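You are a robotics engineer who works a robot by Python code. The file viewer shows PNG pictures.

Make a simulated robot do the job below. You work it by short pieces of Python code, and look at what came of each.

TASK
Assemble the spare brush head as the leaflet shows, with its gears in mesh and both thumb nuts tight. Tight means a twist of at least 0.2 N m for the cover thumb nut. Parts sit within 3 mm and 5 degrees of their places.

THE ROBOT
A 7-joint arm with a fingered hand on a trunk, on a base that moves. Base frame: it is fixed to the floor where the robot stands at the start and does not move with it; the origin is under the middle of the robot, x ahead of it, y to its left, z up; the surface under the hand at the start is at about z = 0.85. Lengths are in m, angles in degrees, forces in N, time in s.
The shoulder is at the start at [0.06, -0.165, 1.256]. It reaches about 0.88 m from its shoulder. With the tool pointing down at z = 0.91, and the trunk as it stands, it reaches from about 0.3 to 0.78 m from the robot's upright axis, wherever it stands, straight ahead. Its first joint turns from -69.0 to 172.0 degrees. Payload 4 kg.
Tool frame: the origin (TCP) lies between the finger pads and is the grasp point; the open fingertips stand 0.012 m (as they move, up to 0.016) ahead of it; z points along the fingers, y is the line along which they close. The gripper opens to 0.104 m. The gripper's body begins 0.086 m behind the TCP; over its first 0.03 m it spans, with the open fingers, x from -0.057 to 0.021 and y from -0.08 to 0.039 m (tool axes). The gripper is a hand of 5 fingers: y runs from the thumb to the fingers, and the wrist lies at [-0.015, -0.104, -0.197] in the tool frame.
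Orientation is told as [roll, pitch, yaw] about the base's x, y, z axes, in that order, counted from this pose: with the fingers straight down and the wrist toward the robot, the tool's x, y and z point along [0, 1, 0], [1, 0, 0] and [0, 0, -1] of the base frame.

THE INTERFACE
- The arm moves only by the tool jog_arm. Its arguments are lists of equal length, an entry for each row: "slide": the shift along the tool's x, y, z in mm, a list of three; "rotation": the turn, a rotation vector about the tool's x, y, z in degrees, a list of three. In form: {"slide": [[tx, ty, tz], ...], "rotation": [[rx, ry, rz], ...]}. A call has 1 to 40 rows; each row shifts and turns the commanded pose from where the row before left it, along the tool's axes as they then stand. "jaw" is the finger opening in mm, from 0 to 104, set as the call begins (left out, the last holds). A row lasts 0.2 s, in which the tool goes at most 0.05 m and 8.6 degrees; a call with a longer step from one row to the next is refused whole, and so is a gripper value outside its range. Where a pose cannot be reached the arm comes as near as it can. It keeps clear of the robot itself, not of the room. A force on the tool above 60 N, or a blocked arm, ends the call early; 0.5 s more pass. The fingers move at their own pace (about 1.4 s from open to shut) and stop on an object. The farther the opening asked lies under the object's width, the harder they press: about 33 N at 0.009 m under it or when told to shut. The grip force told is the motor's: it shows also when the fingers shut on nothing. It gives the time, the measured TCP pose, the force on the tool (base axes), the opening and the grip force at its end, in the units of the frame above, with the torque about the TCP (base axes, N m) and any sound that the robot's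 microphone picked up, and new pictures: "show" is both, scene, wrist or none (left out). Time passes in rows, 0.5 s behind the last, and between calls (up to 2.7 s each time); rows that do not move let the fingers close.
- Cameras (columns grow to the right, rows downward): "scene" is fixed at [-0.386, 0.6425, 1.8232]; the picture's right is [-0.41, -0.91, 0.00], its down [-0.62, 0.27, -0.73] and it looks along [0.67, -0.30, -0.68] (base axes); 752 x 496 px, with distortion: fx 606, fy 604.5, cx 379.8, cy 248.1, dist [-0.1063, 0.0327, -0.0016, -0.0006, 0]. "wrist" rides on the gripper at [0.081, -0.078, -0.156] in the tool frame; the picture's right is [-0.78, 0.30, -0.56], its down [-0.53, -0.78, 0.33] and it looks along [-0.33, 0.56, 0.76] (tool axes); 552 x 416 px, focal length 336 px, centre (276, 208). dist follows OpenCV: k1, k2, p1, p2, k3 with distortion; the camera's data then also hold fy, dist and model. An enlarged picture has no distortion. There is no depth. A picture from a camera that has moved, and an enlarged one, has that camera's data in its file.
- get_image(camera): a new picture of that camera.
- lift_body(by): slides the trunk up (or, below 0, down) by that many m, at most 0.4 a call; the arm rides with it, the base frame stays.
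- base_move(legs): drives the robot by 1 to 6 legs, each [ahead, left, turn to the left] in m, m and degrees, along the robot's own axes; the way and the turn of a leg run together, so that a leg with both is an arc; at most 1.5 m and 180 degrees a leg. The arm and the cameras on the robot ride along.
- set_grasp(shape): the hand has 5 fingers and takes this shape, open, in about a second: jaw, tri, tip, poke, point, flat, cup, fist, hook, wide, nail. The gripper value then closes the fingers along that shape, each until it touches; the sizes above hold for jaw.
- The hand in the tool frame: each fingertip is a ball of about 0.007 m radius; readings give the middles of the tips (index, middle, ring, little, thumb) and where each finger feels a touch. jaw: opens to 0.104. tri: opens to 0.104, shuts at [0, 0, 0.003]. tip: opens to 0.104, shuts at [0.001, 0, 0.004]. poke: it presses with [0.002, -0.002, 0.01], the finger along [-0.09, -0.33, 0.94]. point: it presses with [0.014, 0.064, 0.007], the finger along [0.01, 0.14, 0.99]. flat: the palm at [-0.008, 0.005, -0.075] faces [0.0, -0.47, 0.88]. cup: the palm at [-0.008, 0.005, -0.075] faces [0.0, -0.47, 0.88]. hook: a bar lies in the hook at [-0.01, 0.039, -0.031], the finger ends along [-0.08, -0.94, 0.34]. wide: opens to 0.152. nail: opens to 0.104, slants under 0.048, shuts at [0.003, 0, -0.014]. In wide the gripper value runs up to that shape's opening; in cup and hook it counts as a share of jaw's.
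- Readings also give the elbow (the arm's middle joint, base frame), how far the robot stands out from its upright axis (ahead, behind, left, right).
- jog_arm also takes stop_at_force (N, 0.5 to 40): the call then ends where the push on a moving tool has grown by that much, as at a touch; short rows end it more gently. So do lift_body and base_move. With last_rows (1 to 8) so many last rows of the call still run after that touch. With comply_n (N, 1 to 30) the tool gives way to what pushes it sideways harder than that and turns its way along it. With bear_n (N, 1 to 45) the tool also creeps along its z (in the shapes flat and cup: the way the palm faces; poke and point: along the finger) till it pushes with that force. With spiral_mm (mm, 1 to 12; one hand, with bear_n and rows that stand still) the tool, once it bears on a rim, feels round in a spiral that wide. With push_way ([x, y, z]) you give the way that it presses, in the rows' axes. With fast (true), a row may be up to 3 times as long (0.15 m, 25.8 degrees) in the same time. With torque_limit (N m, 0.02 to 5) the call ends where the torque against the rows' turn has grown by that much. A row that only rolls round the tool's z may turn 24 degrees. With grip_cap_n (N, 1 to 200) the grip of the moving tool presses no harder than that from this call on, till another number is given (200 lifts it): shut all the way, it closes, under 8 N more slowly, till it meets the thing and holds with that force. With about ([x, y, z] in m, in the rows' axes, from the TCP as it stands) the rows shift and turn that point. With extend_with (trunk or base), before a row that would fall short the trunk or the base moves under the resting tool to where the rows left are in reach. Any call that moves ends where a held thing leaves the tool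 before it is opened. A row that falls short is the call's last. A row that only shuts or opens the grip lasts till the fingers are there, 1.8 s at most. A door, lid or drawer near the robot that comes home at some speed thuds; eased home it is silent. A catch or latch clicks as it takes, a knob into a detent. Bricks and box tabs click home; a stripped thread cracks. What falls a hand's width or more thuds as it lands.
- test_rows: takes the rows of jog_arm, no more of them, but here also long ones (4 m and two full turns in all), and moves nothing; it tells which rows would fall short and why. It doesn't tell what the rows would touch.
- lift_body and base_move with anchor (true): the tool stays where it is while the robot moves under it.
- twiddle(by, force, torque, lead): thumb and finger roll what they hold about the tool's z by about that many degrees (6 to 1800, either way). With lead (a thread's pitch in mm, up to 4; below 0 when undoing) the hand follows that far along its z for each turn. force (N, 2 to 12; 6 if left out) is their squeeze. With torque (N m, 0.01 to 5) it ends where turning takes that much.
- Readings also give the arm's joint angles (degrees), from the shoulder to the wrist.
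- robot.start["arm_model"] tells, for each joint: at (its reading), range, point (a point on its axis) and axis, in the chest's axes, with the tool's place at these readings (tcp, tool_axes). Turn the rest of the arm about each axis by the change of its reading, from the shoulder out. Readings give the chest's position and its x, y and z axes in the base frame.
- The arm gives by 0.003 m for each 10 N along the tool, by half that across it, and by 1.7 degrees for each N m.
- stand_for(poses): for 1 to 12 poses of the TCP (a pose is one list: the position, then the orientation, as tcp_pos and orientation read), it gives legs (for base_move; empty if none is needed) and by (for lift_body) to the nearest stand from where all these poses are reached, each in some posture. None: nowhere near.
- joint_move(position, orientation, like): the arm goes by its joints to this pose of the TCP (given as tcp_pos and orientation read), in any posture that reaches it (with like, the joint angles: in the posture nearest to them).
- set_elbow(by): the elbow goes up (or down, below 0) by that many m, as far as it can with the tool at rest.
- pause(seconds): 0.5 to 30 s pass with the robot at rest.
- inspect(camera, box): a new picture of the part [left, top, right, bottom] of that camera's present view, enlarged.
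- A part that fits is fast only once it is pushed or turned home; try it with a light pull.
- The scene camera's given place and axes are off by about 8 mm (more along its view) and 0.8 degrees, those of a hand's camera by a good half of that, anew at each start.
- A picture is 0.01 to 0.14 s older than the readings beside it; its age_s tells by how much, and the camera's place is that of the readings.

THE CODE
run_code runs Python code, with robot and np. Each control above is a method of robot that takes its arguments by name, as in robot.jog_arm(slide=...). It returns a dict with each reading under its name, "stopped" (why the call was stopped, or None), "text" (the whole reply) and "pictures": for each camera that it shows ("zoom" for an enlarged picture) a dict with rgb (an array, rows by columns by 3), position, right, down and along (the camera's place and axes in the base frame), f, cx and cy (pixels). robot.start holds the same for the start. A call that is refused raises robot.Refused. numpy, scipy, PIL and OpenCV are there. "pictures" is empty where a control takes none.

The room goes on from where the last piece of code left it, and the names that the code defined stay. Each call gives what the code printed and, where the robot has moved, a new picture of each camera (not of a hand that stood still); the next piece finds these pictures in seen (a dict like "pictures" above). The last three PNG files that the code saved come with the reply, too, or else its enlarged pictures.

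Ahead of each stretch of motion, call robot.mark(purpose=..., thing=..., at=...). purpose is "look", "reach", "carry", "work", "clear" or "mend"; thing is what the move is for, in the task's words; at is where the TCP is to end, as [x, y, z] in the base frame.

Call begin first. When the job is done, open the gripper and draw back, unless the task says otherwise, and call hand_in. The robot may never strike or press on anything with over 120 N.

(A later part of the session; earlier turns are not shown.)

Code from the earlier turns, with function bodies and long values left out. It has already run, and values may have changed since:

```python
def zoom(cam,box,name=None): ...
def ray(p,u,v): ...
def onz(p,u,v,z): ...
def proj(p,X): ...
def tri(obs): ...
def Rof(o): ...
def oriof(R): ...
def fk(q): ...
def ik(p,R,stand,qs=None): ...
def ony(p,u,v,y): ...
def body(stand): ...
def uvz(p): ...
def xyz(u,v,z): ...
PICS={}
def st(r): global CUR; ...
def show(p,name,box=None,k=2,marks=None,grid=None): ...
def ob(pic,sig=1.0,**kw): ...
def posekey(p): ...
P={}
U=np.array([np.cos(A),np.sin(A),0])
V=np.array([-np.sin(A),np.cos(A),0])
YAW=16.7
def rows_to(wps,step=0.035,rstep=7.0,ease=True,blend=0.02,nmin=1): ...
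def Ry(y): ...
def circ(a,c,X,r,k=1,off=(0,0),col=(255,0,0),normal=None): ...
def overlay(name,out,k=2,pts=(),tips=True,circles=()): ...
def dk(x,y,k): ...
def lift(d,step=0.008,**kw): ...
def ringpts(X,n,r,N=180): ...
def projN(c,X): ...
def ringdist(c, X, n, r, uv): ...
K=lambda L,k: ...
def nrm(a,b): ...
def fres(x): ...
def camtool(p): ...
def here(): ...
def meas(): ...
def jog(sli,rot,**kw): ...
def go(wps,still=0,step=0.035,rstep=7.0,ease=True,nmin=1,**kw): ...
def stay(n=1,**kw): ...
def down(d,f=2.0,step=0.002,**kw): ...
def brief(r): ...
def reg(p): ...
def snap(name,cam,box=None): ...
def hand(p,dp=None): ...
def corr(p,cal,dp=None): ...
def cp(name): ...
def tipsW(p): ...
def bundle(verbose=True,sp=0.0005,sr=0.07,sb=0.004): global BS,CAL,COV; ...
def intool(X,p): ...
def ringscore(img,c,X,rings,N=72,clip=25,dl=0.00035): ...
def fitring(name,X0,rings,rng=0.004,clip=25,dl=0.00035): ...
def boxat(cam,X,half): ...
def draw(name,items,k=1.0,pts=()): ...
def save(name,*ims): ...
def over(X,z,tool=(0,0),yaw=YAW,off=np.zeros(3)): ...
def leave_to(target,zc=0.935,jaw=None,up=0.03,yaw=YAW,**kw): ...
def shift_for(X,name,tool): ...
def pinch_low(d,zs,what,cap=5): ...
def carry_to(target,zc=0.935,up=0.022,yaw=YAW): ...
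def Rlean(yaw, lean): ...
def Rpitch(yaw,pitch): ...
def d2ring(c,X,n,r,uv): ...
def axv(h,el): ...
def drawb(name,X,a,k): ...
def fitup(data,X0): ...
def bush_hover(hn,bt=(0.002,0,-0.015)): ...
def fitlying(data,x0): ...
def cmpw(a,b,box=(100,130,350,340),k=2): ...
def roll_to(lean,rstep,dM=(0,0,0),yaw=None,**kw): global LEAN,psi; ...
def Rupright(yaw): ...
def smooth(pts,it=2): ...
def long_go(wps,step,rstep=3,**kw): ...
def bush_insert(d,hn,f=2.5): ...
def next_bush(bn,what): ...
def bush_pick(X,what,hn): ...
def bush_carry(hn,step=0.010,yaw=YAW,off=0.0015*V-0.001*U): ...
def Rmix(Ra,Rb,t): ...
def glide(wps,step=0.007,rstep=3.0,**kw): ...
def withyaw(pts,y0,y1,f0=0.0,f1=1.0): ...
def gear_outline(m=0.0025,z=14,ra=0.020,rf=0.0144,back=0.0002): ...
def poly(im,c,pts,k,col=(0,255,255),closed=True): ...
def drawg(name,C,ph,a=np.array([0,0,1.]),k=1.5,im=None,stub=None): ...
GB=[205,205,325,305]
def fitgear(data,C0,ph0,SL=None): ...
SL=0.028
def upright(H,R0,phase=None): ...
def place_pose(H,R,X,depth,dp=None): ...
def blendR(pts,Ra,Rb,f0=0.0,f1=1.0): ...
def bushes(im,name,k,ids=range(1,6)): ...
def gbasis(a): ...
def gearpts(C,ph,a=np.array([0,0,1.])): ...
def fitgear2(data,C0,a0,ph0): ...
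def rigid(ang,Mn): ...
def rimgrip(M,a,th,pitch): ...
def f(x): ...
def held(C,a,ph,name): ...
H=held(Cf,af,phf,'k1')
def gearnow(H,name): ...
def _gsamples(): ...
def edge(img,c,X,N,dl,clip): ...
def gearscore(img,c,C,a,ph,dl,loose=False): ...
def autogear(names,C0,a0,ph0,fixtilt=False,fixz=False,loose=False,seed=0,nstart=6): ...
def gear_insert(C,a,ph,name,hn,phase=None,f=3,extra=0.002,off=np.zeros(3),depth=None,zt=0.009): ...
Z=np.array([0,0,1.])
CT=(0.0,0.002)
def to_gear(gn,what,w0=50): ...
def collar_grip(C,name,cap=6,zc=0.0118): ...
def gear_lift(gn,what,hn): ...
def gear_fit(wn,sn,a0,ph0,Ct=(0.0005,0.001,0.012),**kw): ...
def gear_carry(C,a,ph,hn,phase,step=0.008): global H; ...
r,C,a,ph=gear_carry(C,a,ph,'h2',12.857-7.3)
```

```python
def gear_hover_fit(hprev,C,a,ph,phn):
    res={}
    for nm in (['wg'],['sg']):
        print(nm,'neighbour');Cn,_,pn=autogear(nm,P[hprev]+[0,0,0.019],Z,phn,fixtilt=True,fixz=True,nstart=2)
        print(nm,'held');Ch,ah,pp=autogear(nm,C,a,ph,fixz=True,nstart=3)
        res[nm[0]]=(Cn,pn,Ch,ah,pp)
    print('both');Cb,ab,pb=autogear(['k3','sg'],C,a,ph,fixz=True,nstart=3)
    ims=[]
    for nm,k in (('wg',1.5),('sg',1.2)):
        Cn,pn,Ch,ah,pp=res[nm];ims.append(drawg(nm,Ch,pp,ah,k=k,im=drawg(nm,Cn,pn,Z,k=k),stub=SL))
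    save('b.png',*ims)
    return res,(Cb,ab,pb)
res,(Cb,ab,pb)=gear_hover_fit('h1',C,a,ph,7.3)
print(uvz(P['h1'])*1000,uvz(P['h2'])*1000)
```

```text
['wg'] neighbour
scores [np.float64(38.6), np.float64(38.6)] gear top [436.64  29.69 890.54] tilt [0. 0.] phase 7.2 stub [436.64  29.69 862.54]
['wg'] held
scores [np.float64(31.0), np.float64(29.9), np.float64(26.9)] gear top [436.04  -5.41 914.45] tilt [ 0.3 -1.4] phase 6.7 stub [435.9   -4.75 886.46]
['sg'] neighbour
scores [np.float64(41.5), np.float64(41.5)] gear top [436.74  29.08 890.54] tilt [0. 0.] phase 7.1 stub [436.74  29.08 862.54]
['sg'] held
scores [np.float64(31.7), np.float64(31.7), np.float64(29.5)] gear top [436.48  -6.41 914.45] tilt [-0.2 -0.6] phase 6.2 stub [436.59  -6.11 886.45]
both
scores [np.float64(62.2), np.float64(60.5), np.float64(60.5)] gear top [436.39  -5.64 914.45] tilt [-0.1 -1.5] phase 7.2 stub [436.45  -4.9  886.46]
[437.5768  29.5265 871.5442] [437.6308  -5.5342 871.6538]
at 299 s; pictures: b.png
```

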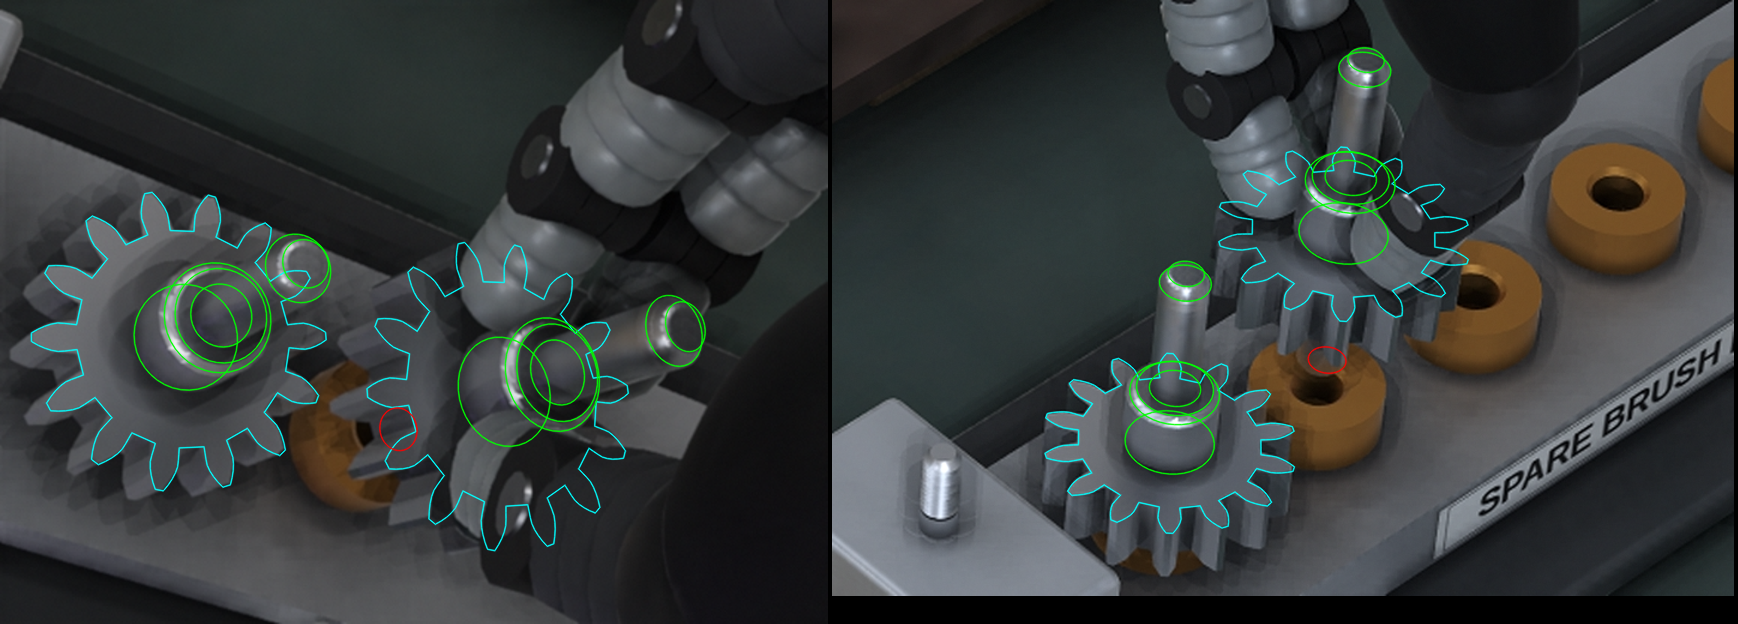

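```python
Cm=xyz(.4363,-.0058,Cb[2]);am=nrm(0,np.radians(-1.1))
r=gear_insert(Cm,am,6.7,'k3','h2',phase=12.857-7.2,off=-0.0004*U)
def gear_check(hn,ph):
    snap('k4','wrist',[150,190,330,325]);snap('sg','scene',boxat('scene',P[hn]+[0,0,0.025]+0.012*V,30))
    Cs=P[hn]+[0,0,0.019]
    save('b.png',drawg('k4',Cs,ph,Z),drawg('sg',Cs,ph,Z,k=1.2))
gear_check('h2',5.7)
```

```text
turn [-1.1 -0.3 -1. ] g0-p [ 0.9  0.5 -3.3] end z 900.8 (seated 902.8)
t 302.4 uvz [437.2  -6.  903.3] ori [-0.7, -0.7, 6.6] F [-0.2, 1.3, -0.8] T [0.0, 0.02, 0.03] w 0.0088 ff 6.0 stop stopped in row 11: the force on the tool changed by as much as was asked; the commanded pose now lies on the row's line, as far along as the tool got
   | touch: [[0.0055, 0.0062, 0.0028], [-0.0037, 0.0066, 0.0038], -, -, [0.0, -0.0062, 0.0031]]
   cmd [436.9698  -4.7441 903.3262] read-cmd [ 0.2 -1.2 -0. ] [-0.29 -0.11 -0.22]
at 302 s; pictures: scene, wrist, b.png
```

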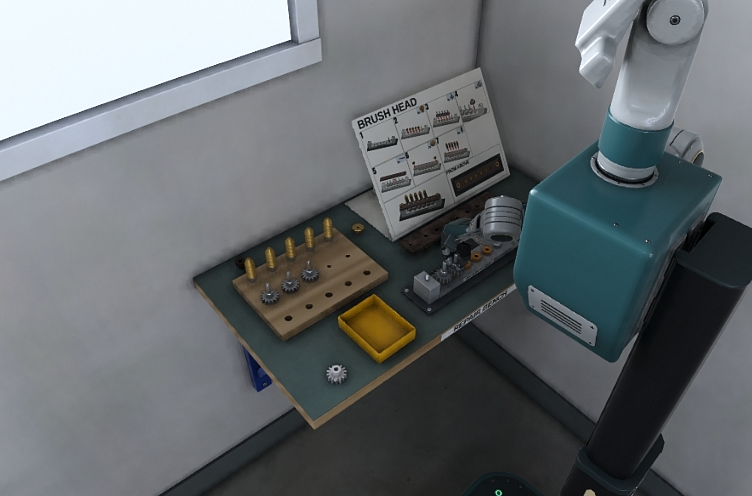

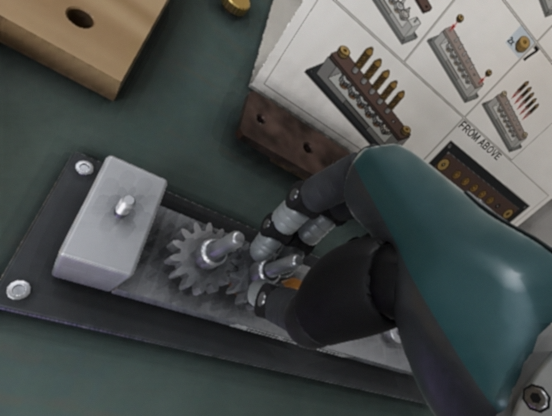

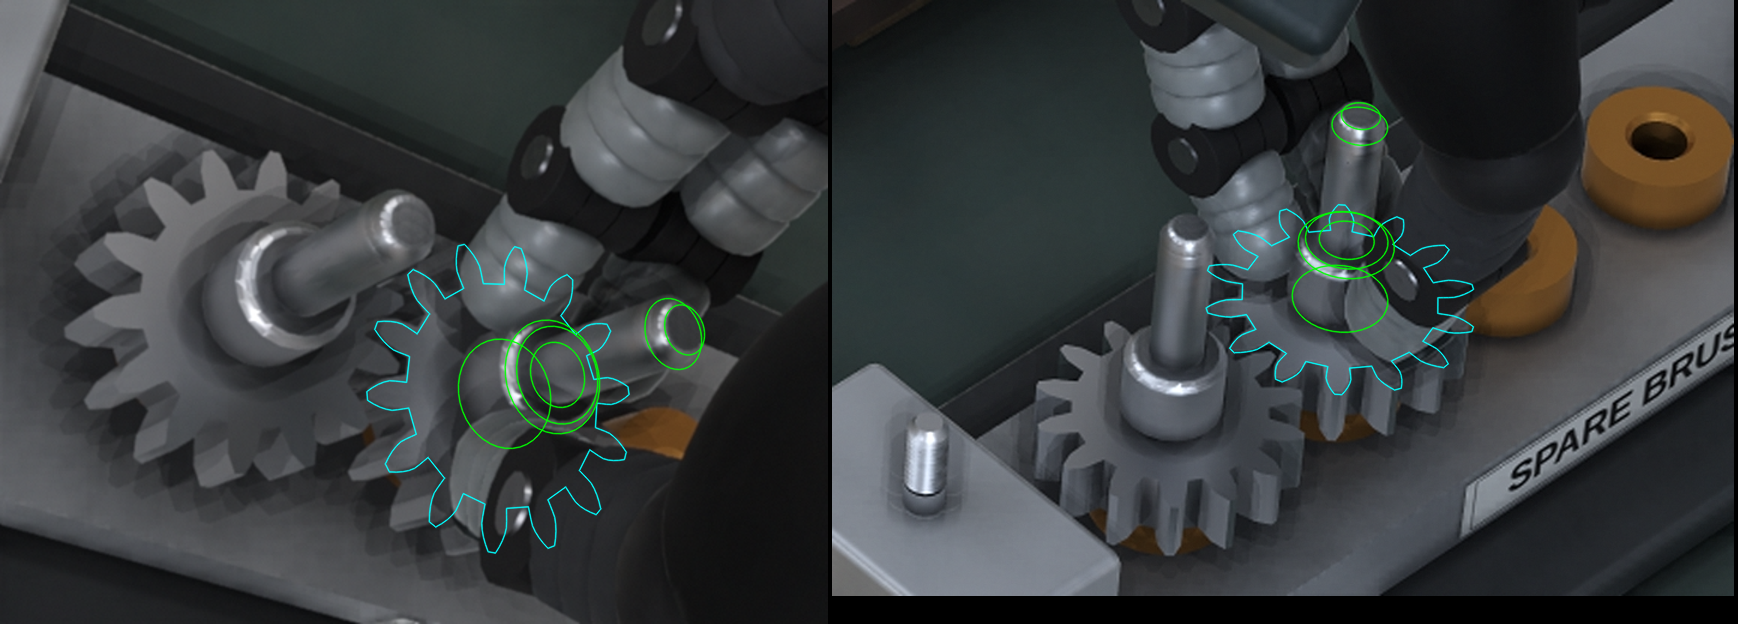

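```python
def next_gear(gn,what,hprev,phprev):
    p,R=here()
    robot.mark(purpose='clear',thing='shaft gear',at=[p[0],p[1],0.945])
    stay(1,jaw=20)
    g=over(P[gn],0.926,CT,off=-0.0005*V+0.0002*U);R1=Ry(YAW)
    robot.mark(purpose='reach',thing=what,at=[g[0],g[1],0.894])
    d=g-p;d[2]=0;d/=np.linalg.norm(d)
    r=go([(p+[0,0,0.028],R),(np.r_[(p+0.002*d)[:2],0.942],R),(np.r_[(p+0.03*d)[:2],0.952],Rmix(R,R1,0.2)),(np.r_[(g-0.025*d)[:2],0.947],R1),(np.r_[(g-0.003*d)[:2],0.935],R1),(g,R1)],step=0.027)
    snap('wg','wrist',[185,205,325,345]);snap('sg','scene',boxat('scene',P[gn]-[0,0,0.015],30))
    C,a,ph=autogear(['wg'],np.r_[P[gn][:2],0.8808],Z,12.86,fixtilt=True,fixz=True,nstart=3)
    print('in tool',intool(C,PICS['wg'])*1000,'P',uvz(P[gn])*1000)
    save('a.png',drawg('wg',C,ph,a),drawg('sg',C,ph,a,k=1.2))
    snap('sh','scene',boxat('scene',P[hprev]+[0,0,0.025]+0.012*V,30))
    Ca,aa,pha=autogear(['sh'],P[hprev]+[0,0,0.019],Z,phprev,fixtilt=True,fixz=True,nstart=3)
    save('b.png',drawg('sh',Ca,pha,aa,k=1.2))
    return C,ph,pha%(360/14)
C,ph,phn=next_gear('g3','third shaft gear','h2',5.7)
```

```text
t 304.0 uvz [437.2  -6.  903.6] ori [-0.7, -0.7, 6.6] F [-0.1, 0.0, -0.5] T [-0.01, -0.03, 0.0] w 0.0194 ff 0.1 stop None
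   | mean force: [-0.23, -0.16, -0.18]
   cmd [436.9698  -4.7441 903.3262] read-cmd [ 0.2 -1.2  0.3] [-0.29 -0.11 -0.22]
t 307.7 uvz [631.4 246.3 924.4] ori [-0.3, -0.2, 16.8] F [0.3, 1.1, -0.2] T [0.0, 0.0, -0.01] w 0.0194 ff 0.0 stop None
   cmd [630.9128 247.0403 926.    ] read-cmd [ 0.5 -0.7 -1.6] [-0.23 -0.28  0.1 ]
scores [np.float64(38.1), np.float64(38.1), np.float64(38.1)] gear top [633.34 245.65 880.8 ] tilt [0. 0.] phase 12.9 stub [633.34 245.65 852.8 ]
in tool [-0.0581  2.1806 42.7105] P [633.1128 246.5403 917.759 ]
scores [np.float64(42.2), np.float64(42.2), np.float64(42.2)] gear top [437.77  -5.23 890.65] tilt [0. 0.] phase 5.7 stub [437.77  -5.23 862.65]
at 308 s; pictures: scene, wrist, a.png, b.png
```

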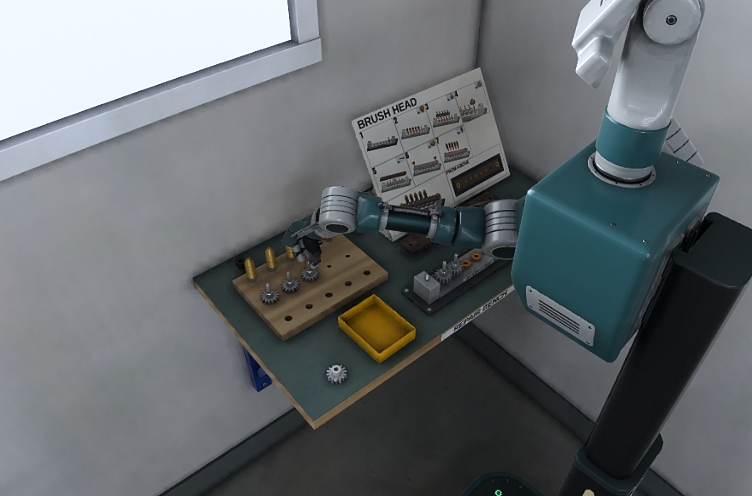

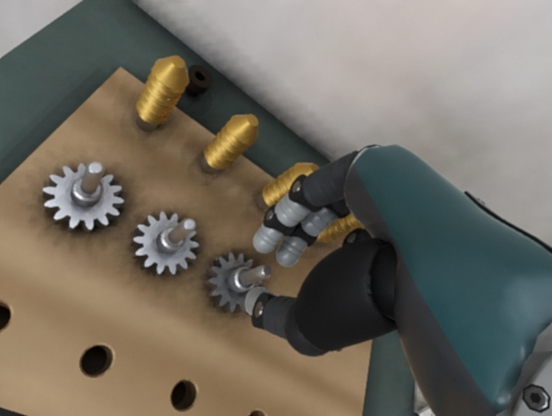

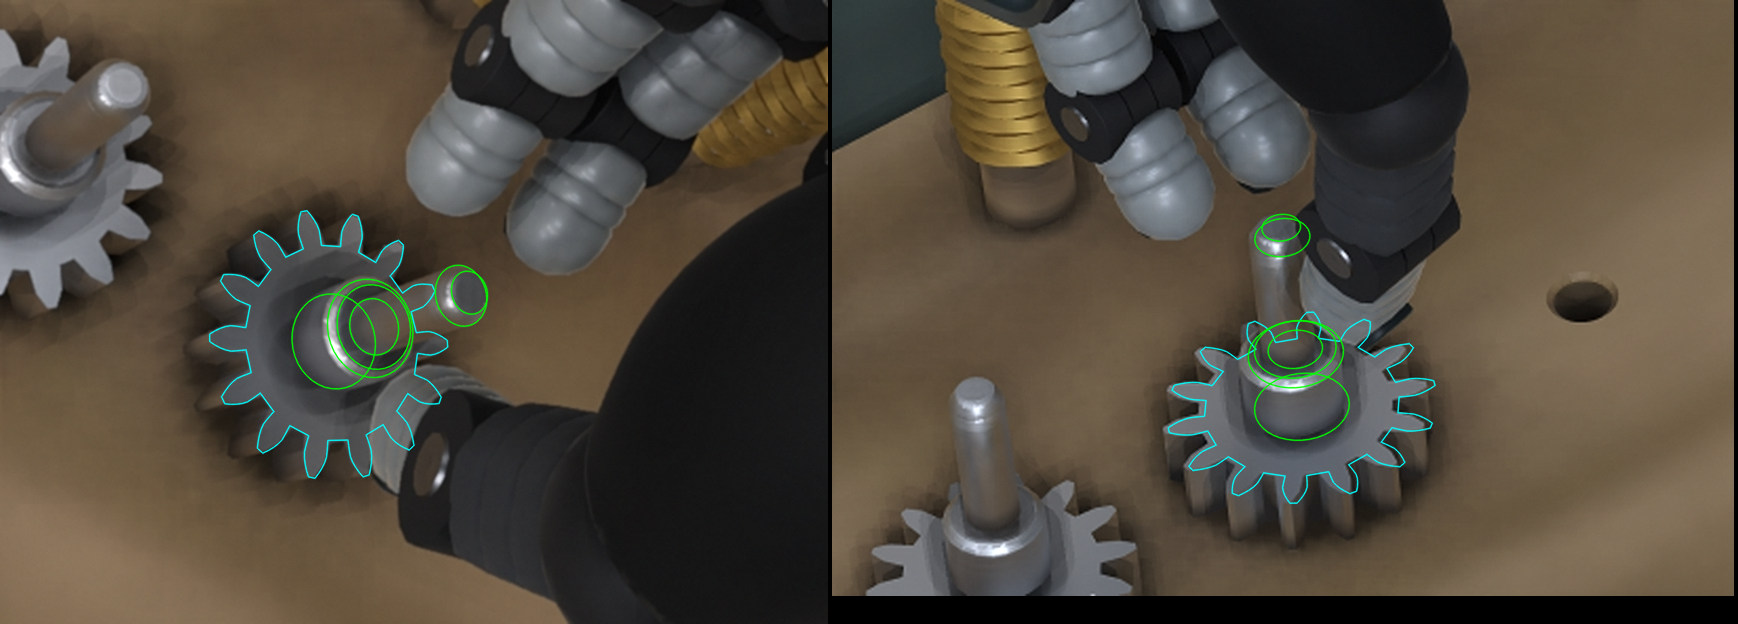

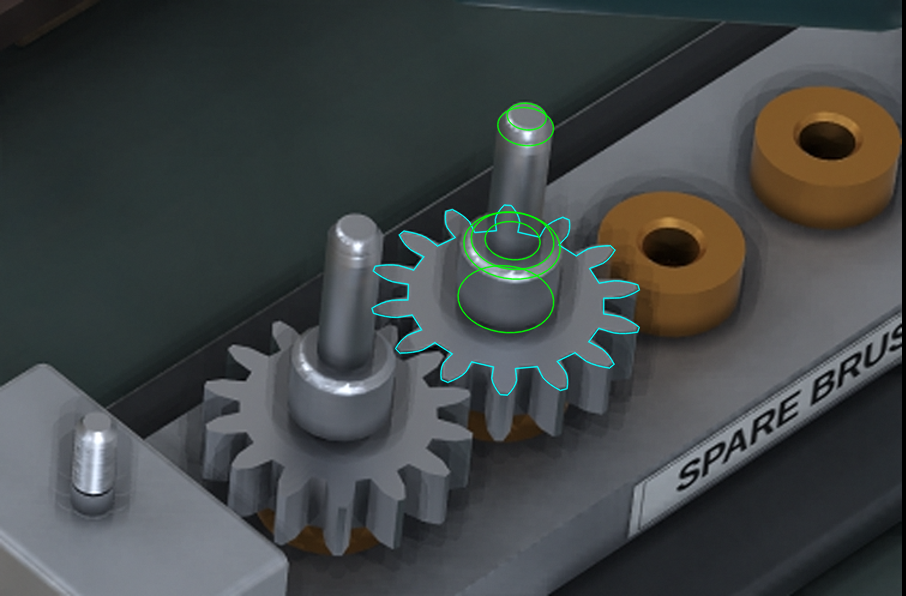

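```python
CT=(0.0,0.0013)
r=collar_grip(C,'wg',zc=0.0110)
def gear_lift(gn,what,hn):
    p,R=here()
    robot.mark(purpose='carry',thing=what,at=list(over(P[hn],0.903,CT)))
    r=go([(p+[0,0,0.029],R)],step=0.0045,ease=False);print(r['fingertips'])
    snap('k2','wrist',GB);snap('sg','scene',boxat('scene',P[gn]+[0,0,0.0],30))
    C,a,ph=gear_fit('k2','sg',Z,13,nstart=4)
    print('in tool',intool(C,PICS['k2'])*1000)
    cmpw('k1','k2',(0,0,552,416),1)
    save('b.png',drawg('k2',C,ph,a,stub=SL),drawg('sg',C,ph,a,k=1.2,stub=SL));return C,a,ph
if 0.007<r['gripper_width']<0.014: C,a,ph=gear_lift('g3','third shaft gear','h3')
```

```text
move [  0.9935  -0.2216 -31.7065]
t 308.9 uvz [631.5 244.5 896.4] ori [-0.2, -0.3, 16.6] F [-0.1, -0.6, -0.2] T [-0.01, 0.0, 0.0] w 0.0194 ff 0.0 stop None
   cmd [631.9064 246.8187 899.2935] read-cmd [-0.4 -2.3 -2.9] [-0.11 -0.34 -0.1 ]
t 310.3 uvz [633.  246.4 894.5] ori [-0.3, -0.2, 16.8] F [-0.4, 0.2, 0.6] T [0.01, -0.03, -0.01] w 0.0183 ff 0.1 stop stopped in row 3: the force on the tool changed by as much as was asked; the commanded pose now lies on the row's line, as far along as the tool got
   | touch: [[0.0049, 0.0188, 0.0121], -, -, -, -]
   cmd [631.9064 246.8187 894.4602] read-cmd [ 1.1 -0.4  0. ] [-0.23 -0.28  0.1 ]
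t 311.5 uvz [633.  246.  894.6] ori [-0.3, -0.2, 16.8] F [0.3, -0.5, 0.6] T [-0.05, 0.02, 0.01] w 0.0057 ff 4.0 stop None
   | mean force: [0.39, -0.08, 0.53]
   | touch: [[0.006, 0.0068, 0.0061], [-0.0032, 0.0053, 0.0042], -, -, [0.0007, -0.0062, 0.0026]]
   cmd [631.9064 246.8187 894.4602] read-cmd [ 1.1 -0.8  0.1] [-0.23 -0.28  0.1 ]
[[0.0092, 0.0096, 0.0048], [-0.0092, 0.0091, 0.0039], [-0.025, -0.0071, -0.0578], [-0.036, -0.0075, -0.065], [-0.0001, -0.0131, 0.0028]]
at 311 s; pictures: scene, wrist, 452_zoom.png, 454_zoom.png
```

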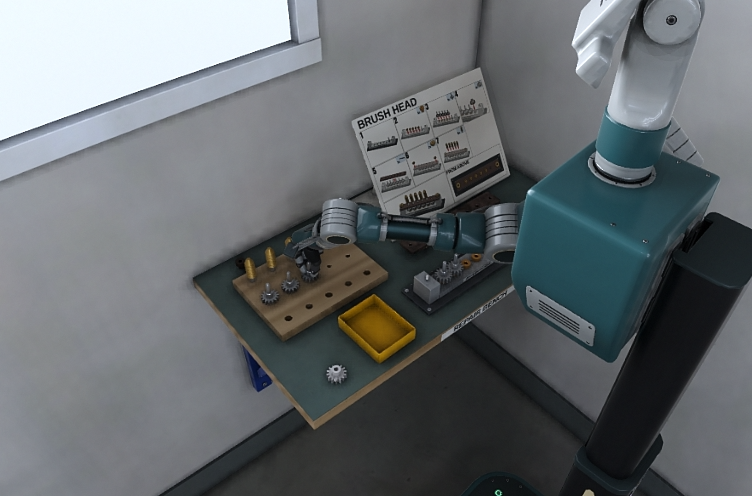

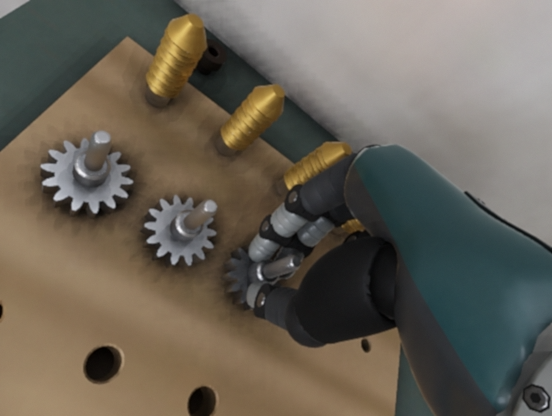

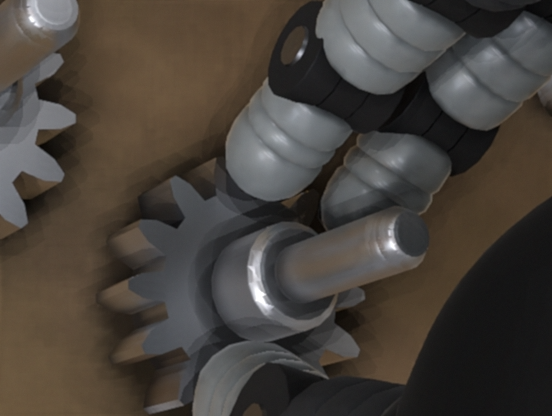

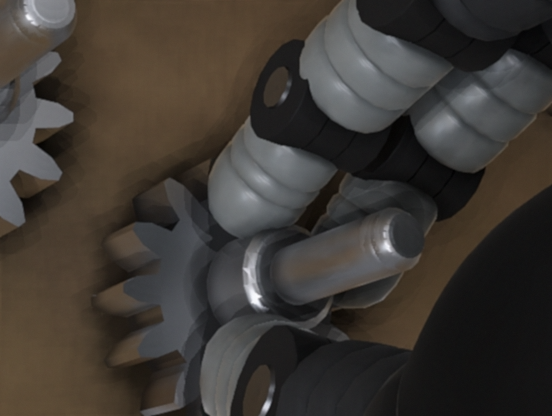

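```python
C,a,ph=gear_lift('g3','third shaft gear','h3')
```

```text
t 313.4 uvz [632.2 246.  923. ] ori [-0.3, -0.2, 16.8] F [0.6, 0.4, -2.3] T [0.0, 0.04, 0.02] w 0.0067 ff 5.1 stop None
   | touch: [[0.0062, 0.0052, 0.0047], [-0.0044, 0.0046, 0.004], -, -, [0.0005, -0.0068, 0.0031]]
   cmd [631.9064 246.8187 923.4602] read-cmd [ 0.3 -0.8 -0.5] [-0.23 -0.28  0.1 ]
[[0.0092, 0.0096, 0.0048], [-0.0088, 0.0084, 0.0037], [-0.0249, -0.0033, -0.0649], [-0.0364, -0.0045, -0.0704], [-0.0001, -0.0131, 0.0028]]
scores [np.float64(63.6), np.float64(63.3), np.float64(62.6), np.float64(54.1)] gear top [632.07 248.1  910.08] tilt [ 2.6 -0.2] phase 14.8 stub [630.8  248.21 882.11]
in tool [ 1.151   0.1976 11.9942]
at 313 s; pictures: scene, wrist, a.png, b.png
```

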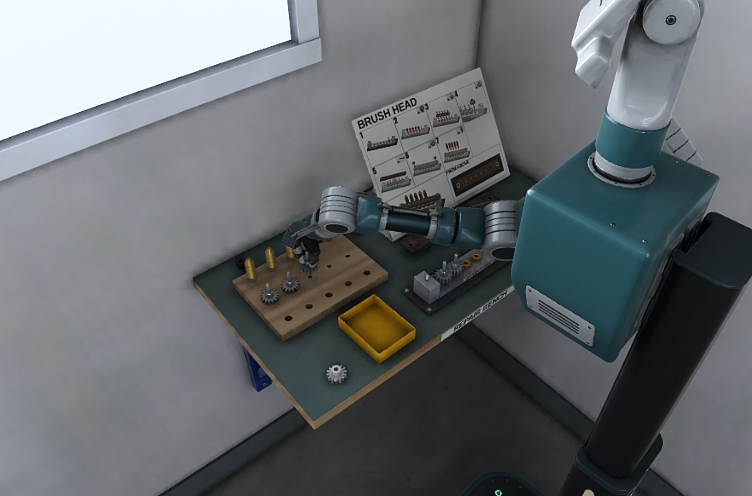

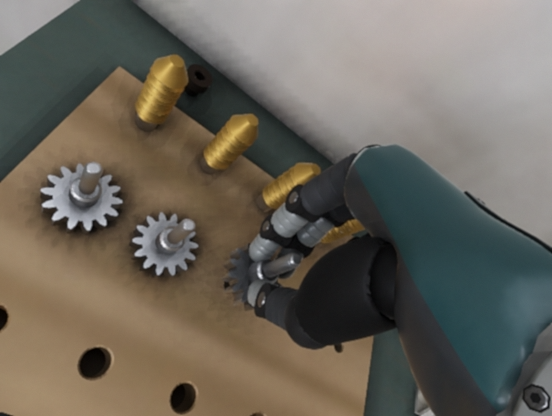

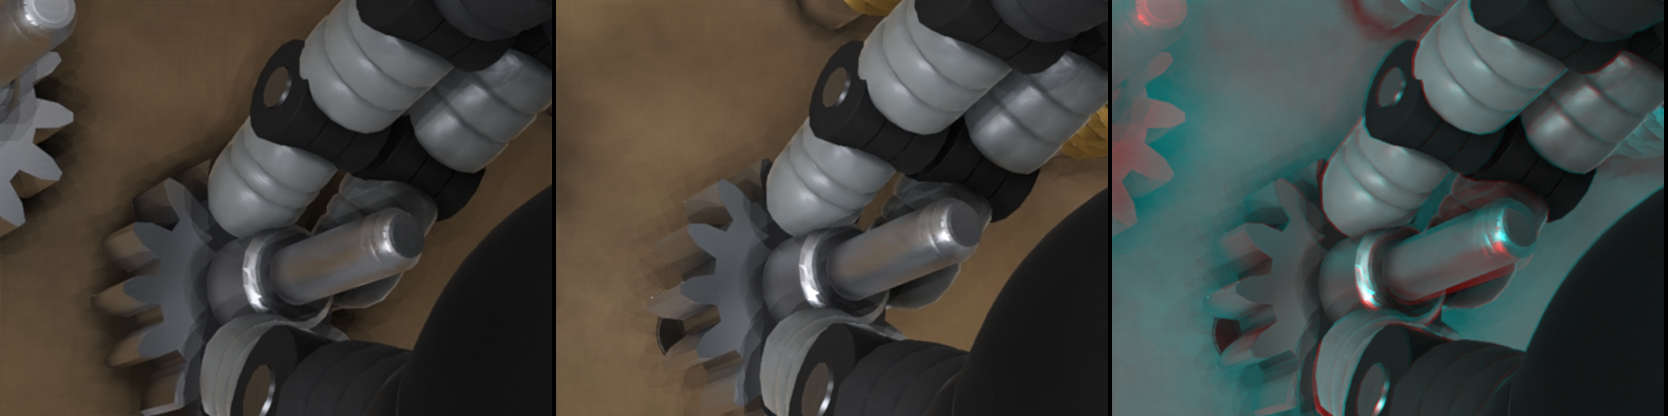

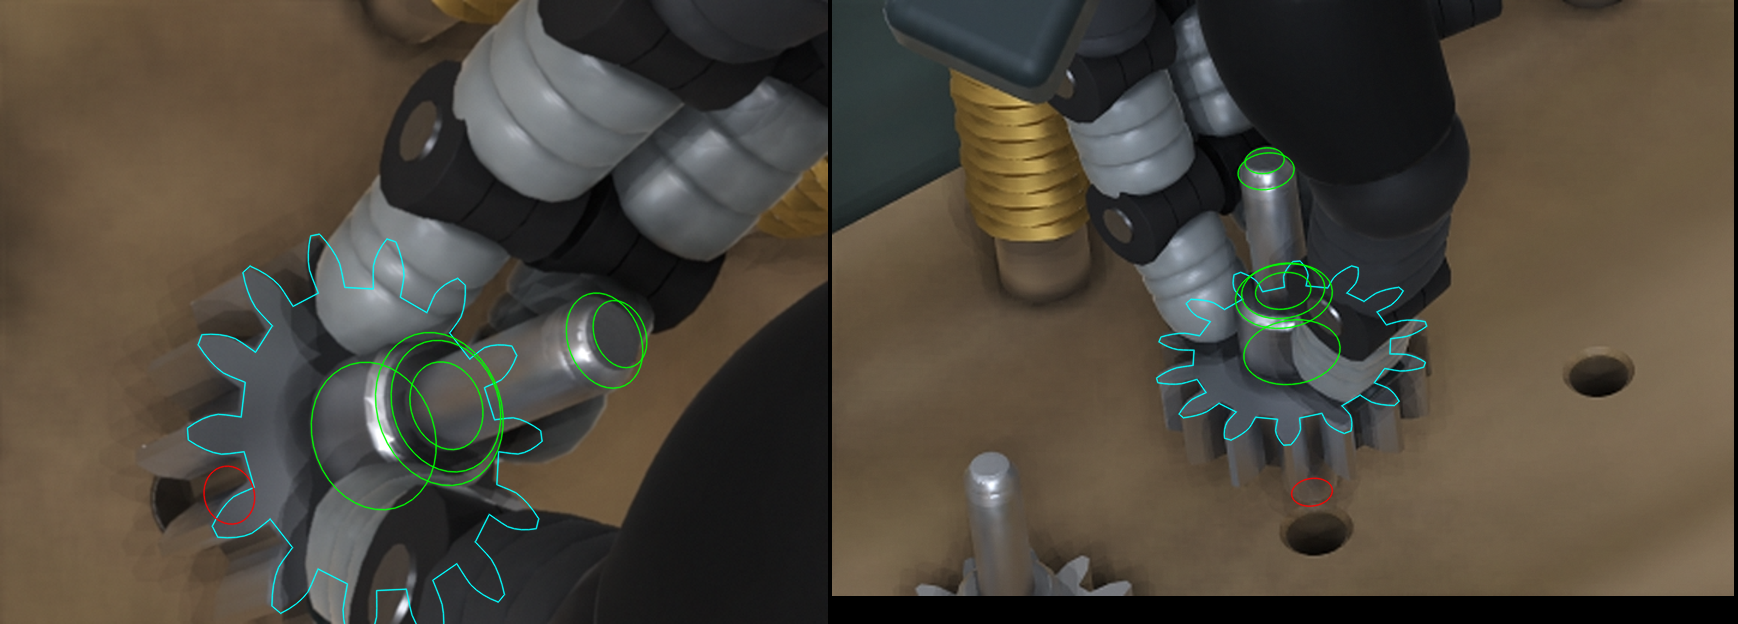

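```python
r,C,a,ph=gear_carry(C,a,ph,'h3',12.857-phn)
res,(Cb,ab,pb)=gear_hover_fit('h2',C,a,ph,phn)
print(uvz(P['h2'])*1000,uvz(P['h3'])*1000)
```

```text
target [436.469  -40.883  926.5735] [-0.267  -2.5518  9.0305]
t 319.0 uvz [551.8  88.7 928. ] ori [-0.9, -1.7, 12.8] F [0.3, 0.7, -0.4] T [0.0, 0.01, -0.02] w 0.0048 ff 6.3 stop None
   | touch: [[0.0065, 0.0056, 0.0047], [-0.0038, 0.0054, 0.0047], -, -, [0.0015, -0.0081, 0.0034]]
   cmd [551.9142  87.3939 928.5735] read-cmd [-0.2  1.3 -0.6] [-0.63 -0.43  0.34]
t 324.6 uvz [437.1 -42.1 926.8] ori [-0.7, -2.8, 9.3] F [-0.3, 0.7, -1.4] T [-0.01, 0.0, 0.04] w 0.007 ff 6.6 stop None
   | touch: [[0.0058, 0.0061, 0.0043], [-0.0035, 0.0049, 0.0042], -, -, [0.0015, -0.0067, 0.0036]]
   cmd [436.469  -40.883  926.5735] read-cmd [ 0.7 -1.2  0.2] [-0.39 -0.31  0.25]
carried [437.9504 -40.6629 885.9075] [-0.0747  0.1729] 7.416190080056337
['wg'] neighbour
scores [np.float64(40.7), np.float64(40.7)] gear top [437.97  -6.01 890.65] tilt [0. 0.] phase 6.0 stub [437.97  -6.01 862.65]
['wg'] held
scores [np.float64(31.6), np.float64(30.9), np.float64(30.1)] gear top [437.74 -39.92 913.91] tilt [-0.7 -0.8] phase 7.0 stub [438.11 -39.53 885.91]
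['sg'] neighbour
scores [np.float64(40.7), np.float64(40.7)] gear top [437.97  -5.56 890.65] tilt [0. 0.] phase 5.7 stub [437.97  -5.56 862.65]
['sg'] held
scores [np.float64(31.6), np.float64(31.5), np.float64(29.8)] gear top [438.   -39.78 913.91] tilt [-1.  -0.6] phase 7.9 stub [438.47 -39.5  885.91]
both
scores [np.float64(64.0), np.float64(63.4), np.float64(61.1)] gear top [437.75 -39.92 913.91] tilt [-0.6 -0.7] phase 7.4 stub [438.05 -39.56 885.91]
[437.6308  -5.5342 871.6538] [437.6769 -40.4534 871.5929]
at 325 s; pictures: scene, wrist, a.png, b.png
```

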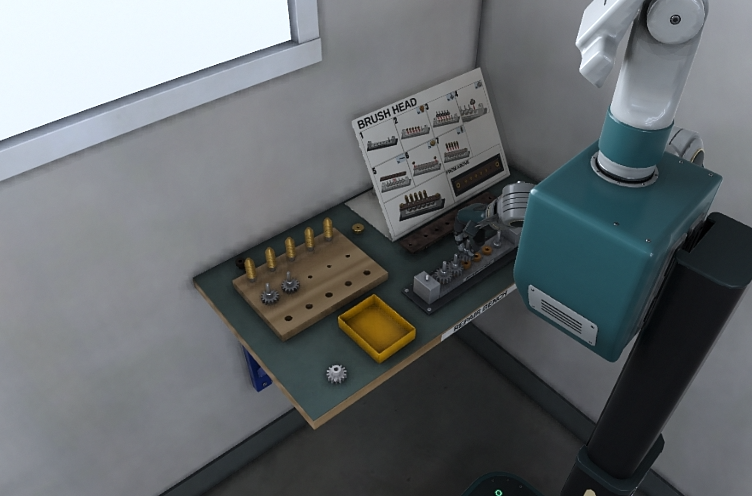

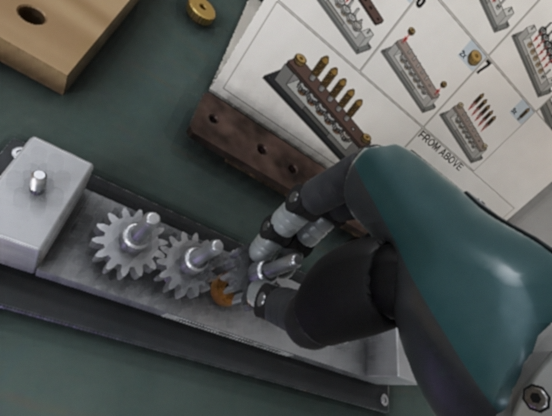

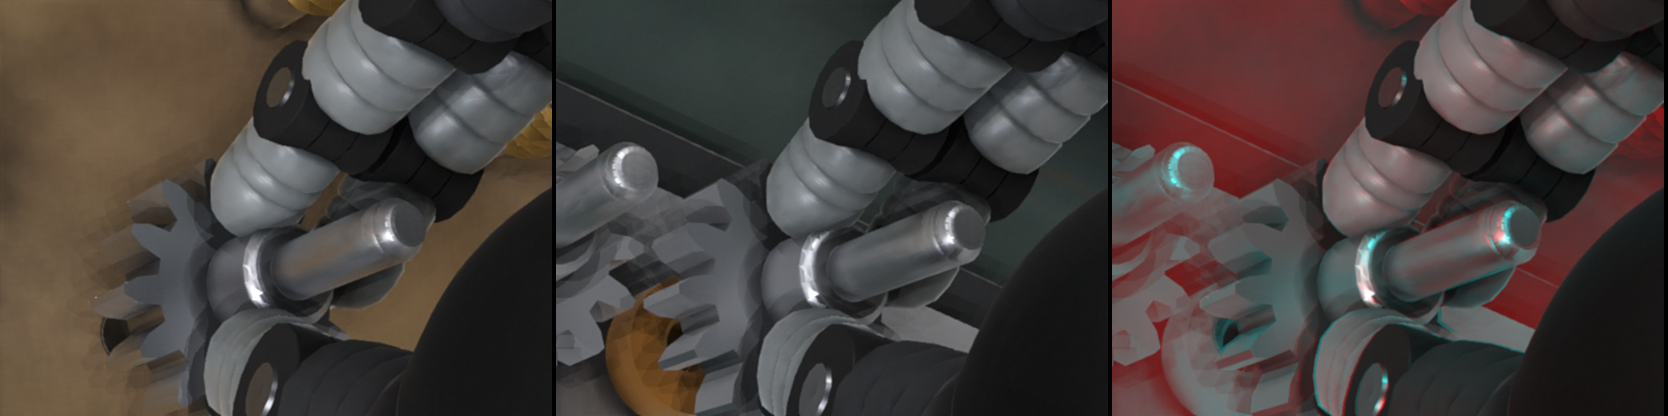

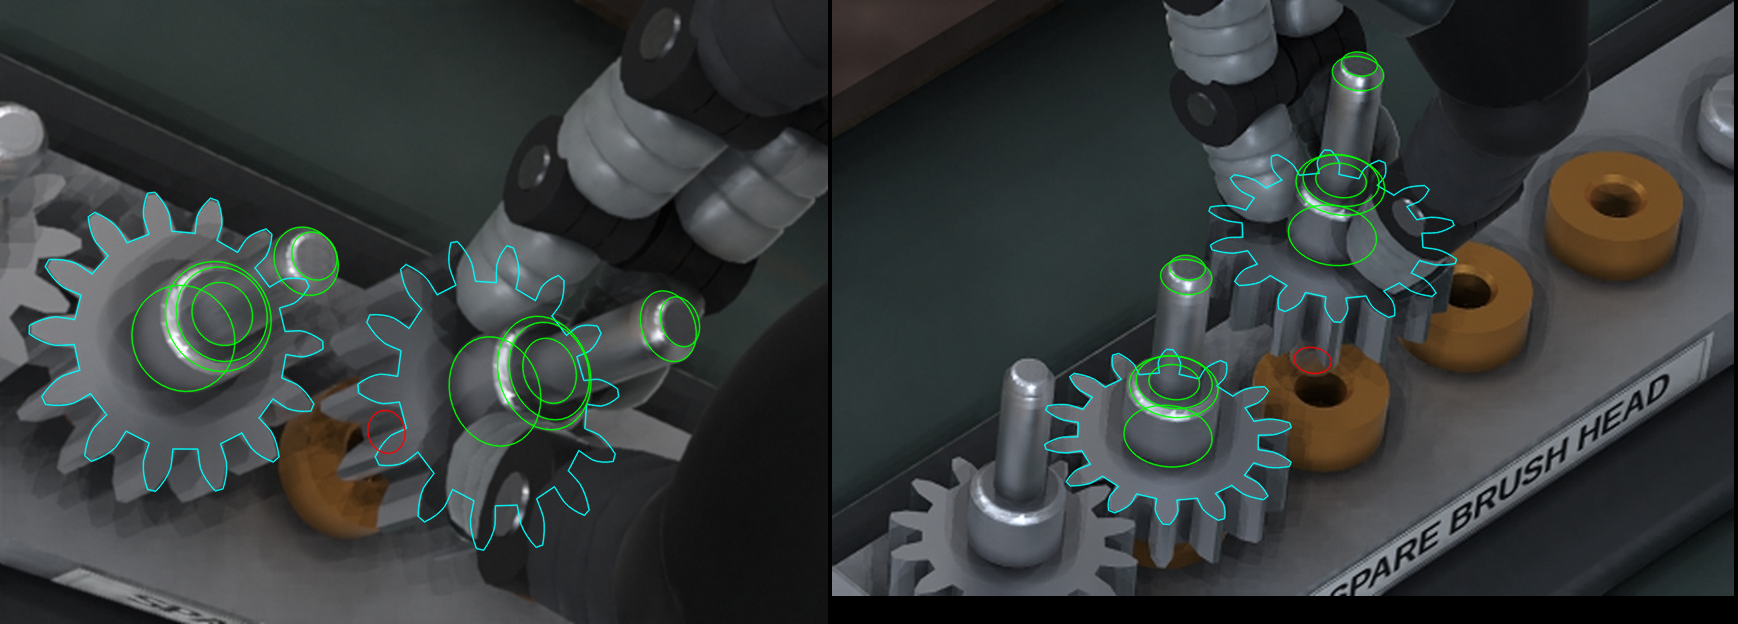

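```python
r=gear_insert(Cb,ab,pb,'k3','h3',phase=12.857-5.85,off=xyz(0.0001,-0.0002,0))
gear_check('h3',7.0)
```

```text
turn [-0.9  0.4 -0.4] g0-p [ 0.1 -0.6 -2.8] end z 901.3 (seated 903.3)
t 327.6 uvz [436.3 -42.  903.1] ori [-1.4, -2.3, 8.7] F [-0.3, -0.4, -1.8] T [0.03, -0.02, -0.02] w 0.0072 ff 5.5 stop stopped in row 11: the force on the tool changed by as much as was asked; the commanded pose now lies on the row's line, as far along as the tool got
   | touch: [[0.0057, 0.006, 0.0037], [-0.0043, 0.0053, 0.0037], -, -, [0.0013, -0.0069, 0.0027]]
   cmd [436.6163 -41.4585 903.129 ] read-cmd [-0.3 -0.5 -0. ] [-0.28 -0.31  0.02]
at 328 s; pictures: scene, wrist, b.png
```

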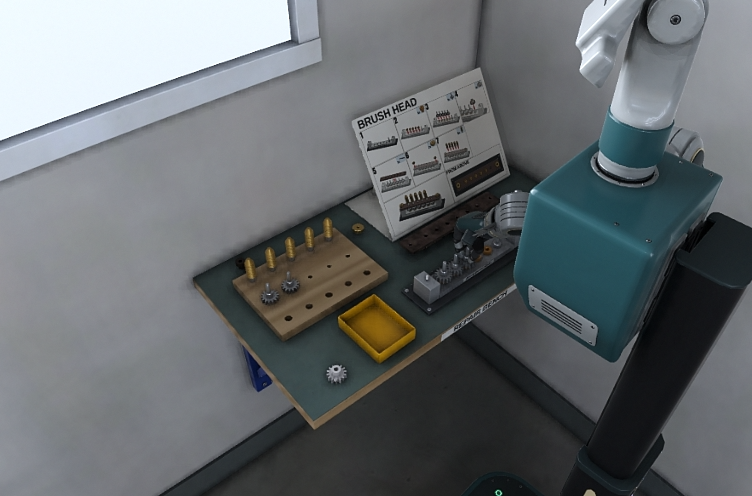

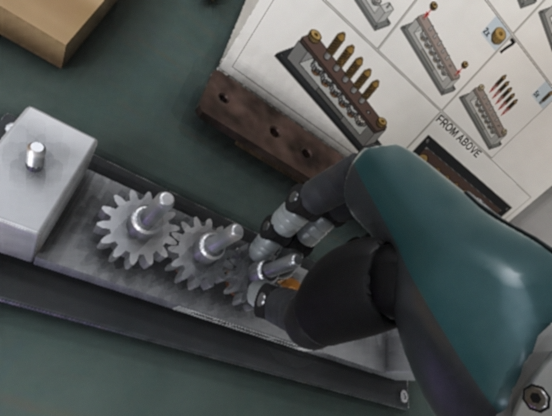

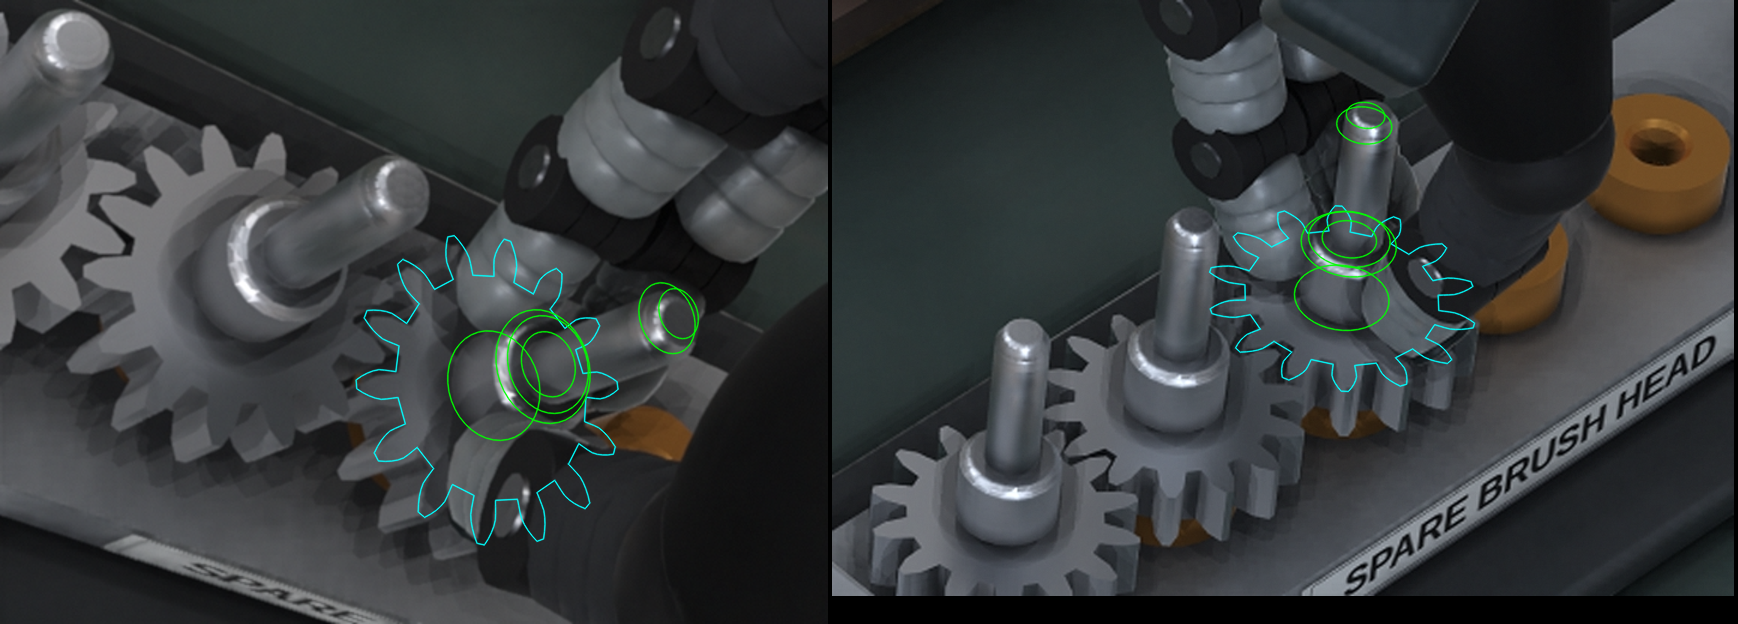

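```python
C,ph,phn=next_gear('g2','fourth shaft gear','h3',7.0)
```

```text
t 329.1 uvz [436.5 -42.  903.3] ori [-1.3, -2.4, 8.8] F [-1.1, 0.0, 0.3] T [-0.01, -0.03, 0.0] w 0.0189 ff 0.1 stop None
   | mean force: [0.06, 0.02, 0.09]
   cmd [436.6163 -41.4585 903.129 ] read-cmd [-0.1 -0.6  0.2] [-0.17 -0.39  0.12]
t 333.4 uvz [631.3 299.2 924.3] ori [-0.5, -0.3, 16.8] F [-0.2, 0.4, 0.0] T [0.01, 0.03, 0.0] w 0.0189 ff 0.2 stop None
   cmd [631.9877 298.9458 926.    ] read-cmd [-0.7  0.3 -1.7] [-0.39 -0.43  0.1 ]
scores [np.float64(36.6), np.float64(36.6), np.float64(36.6)] gear top [633.8  298.77 880.8 ] tilt [0. 0.] phase 13.4 stub [633.8  298.77 852.8 ]
in tool [-0.6776  1.7886 42.8284] P [633.4877 298.4458 917.7451]
scores [np.float64(42.0), np.float64(42.0), np.float64(42.0)] gear top [437.17 -41.43 890.59] tilt [0. 0.] phase 6.1 stub [437.17 -41.43 862.59]
at 333 s; pictures: scene, wrist, a.png, b.png
```

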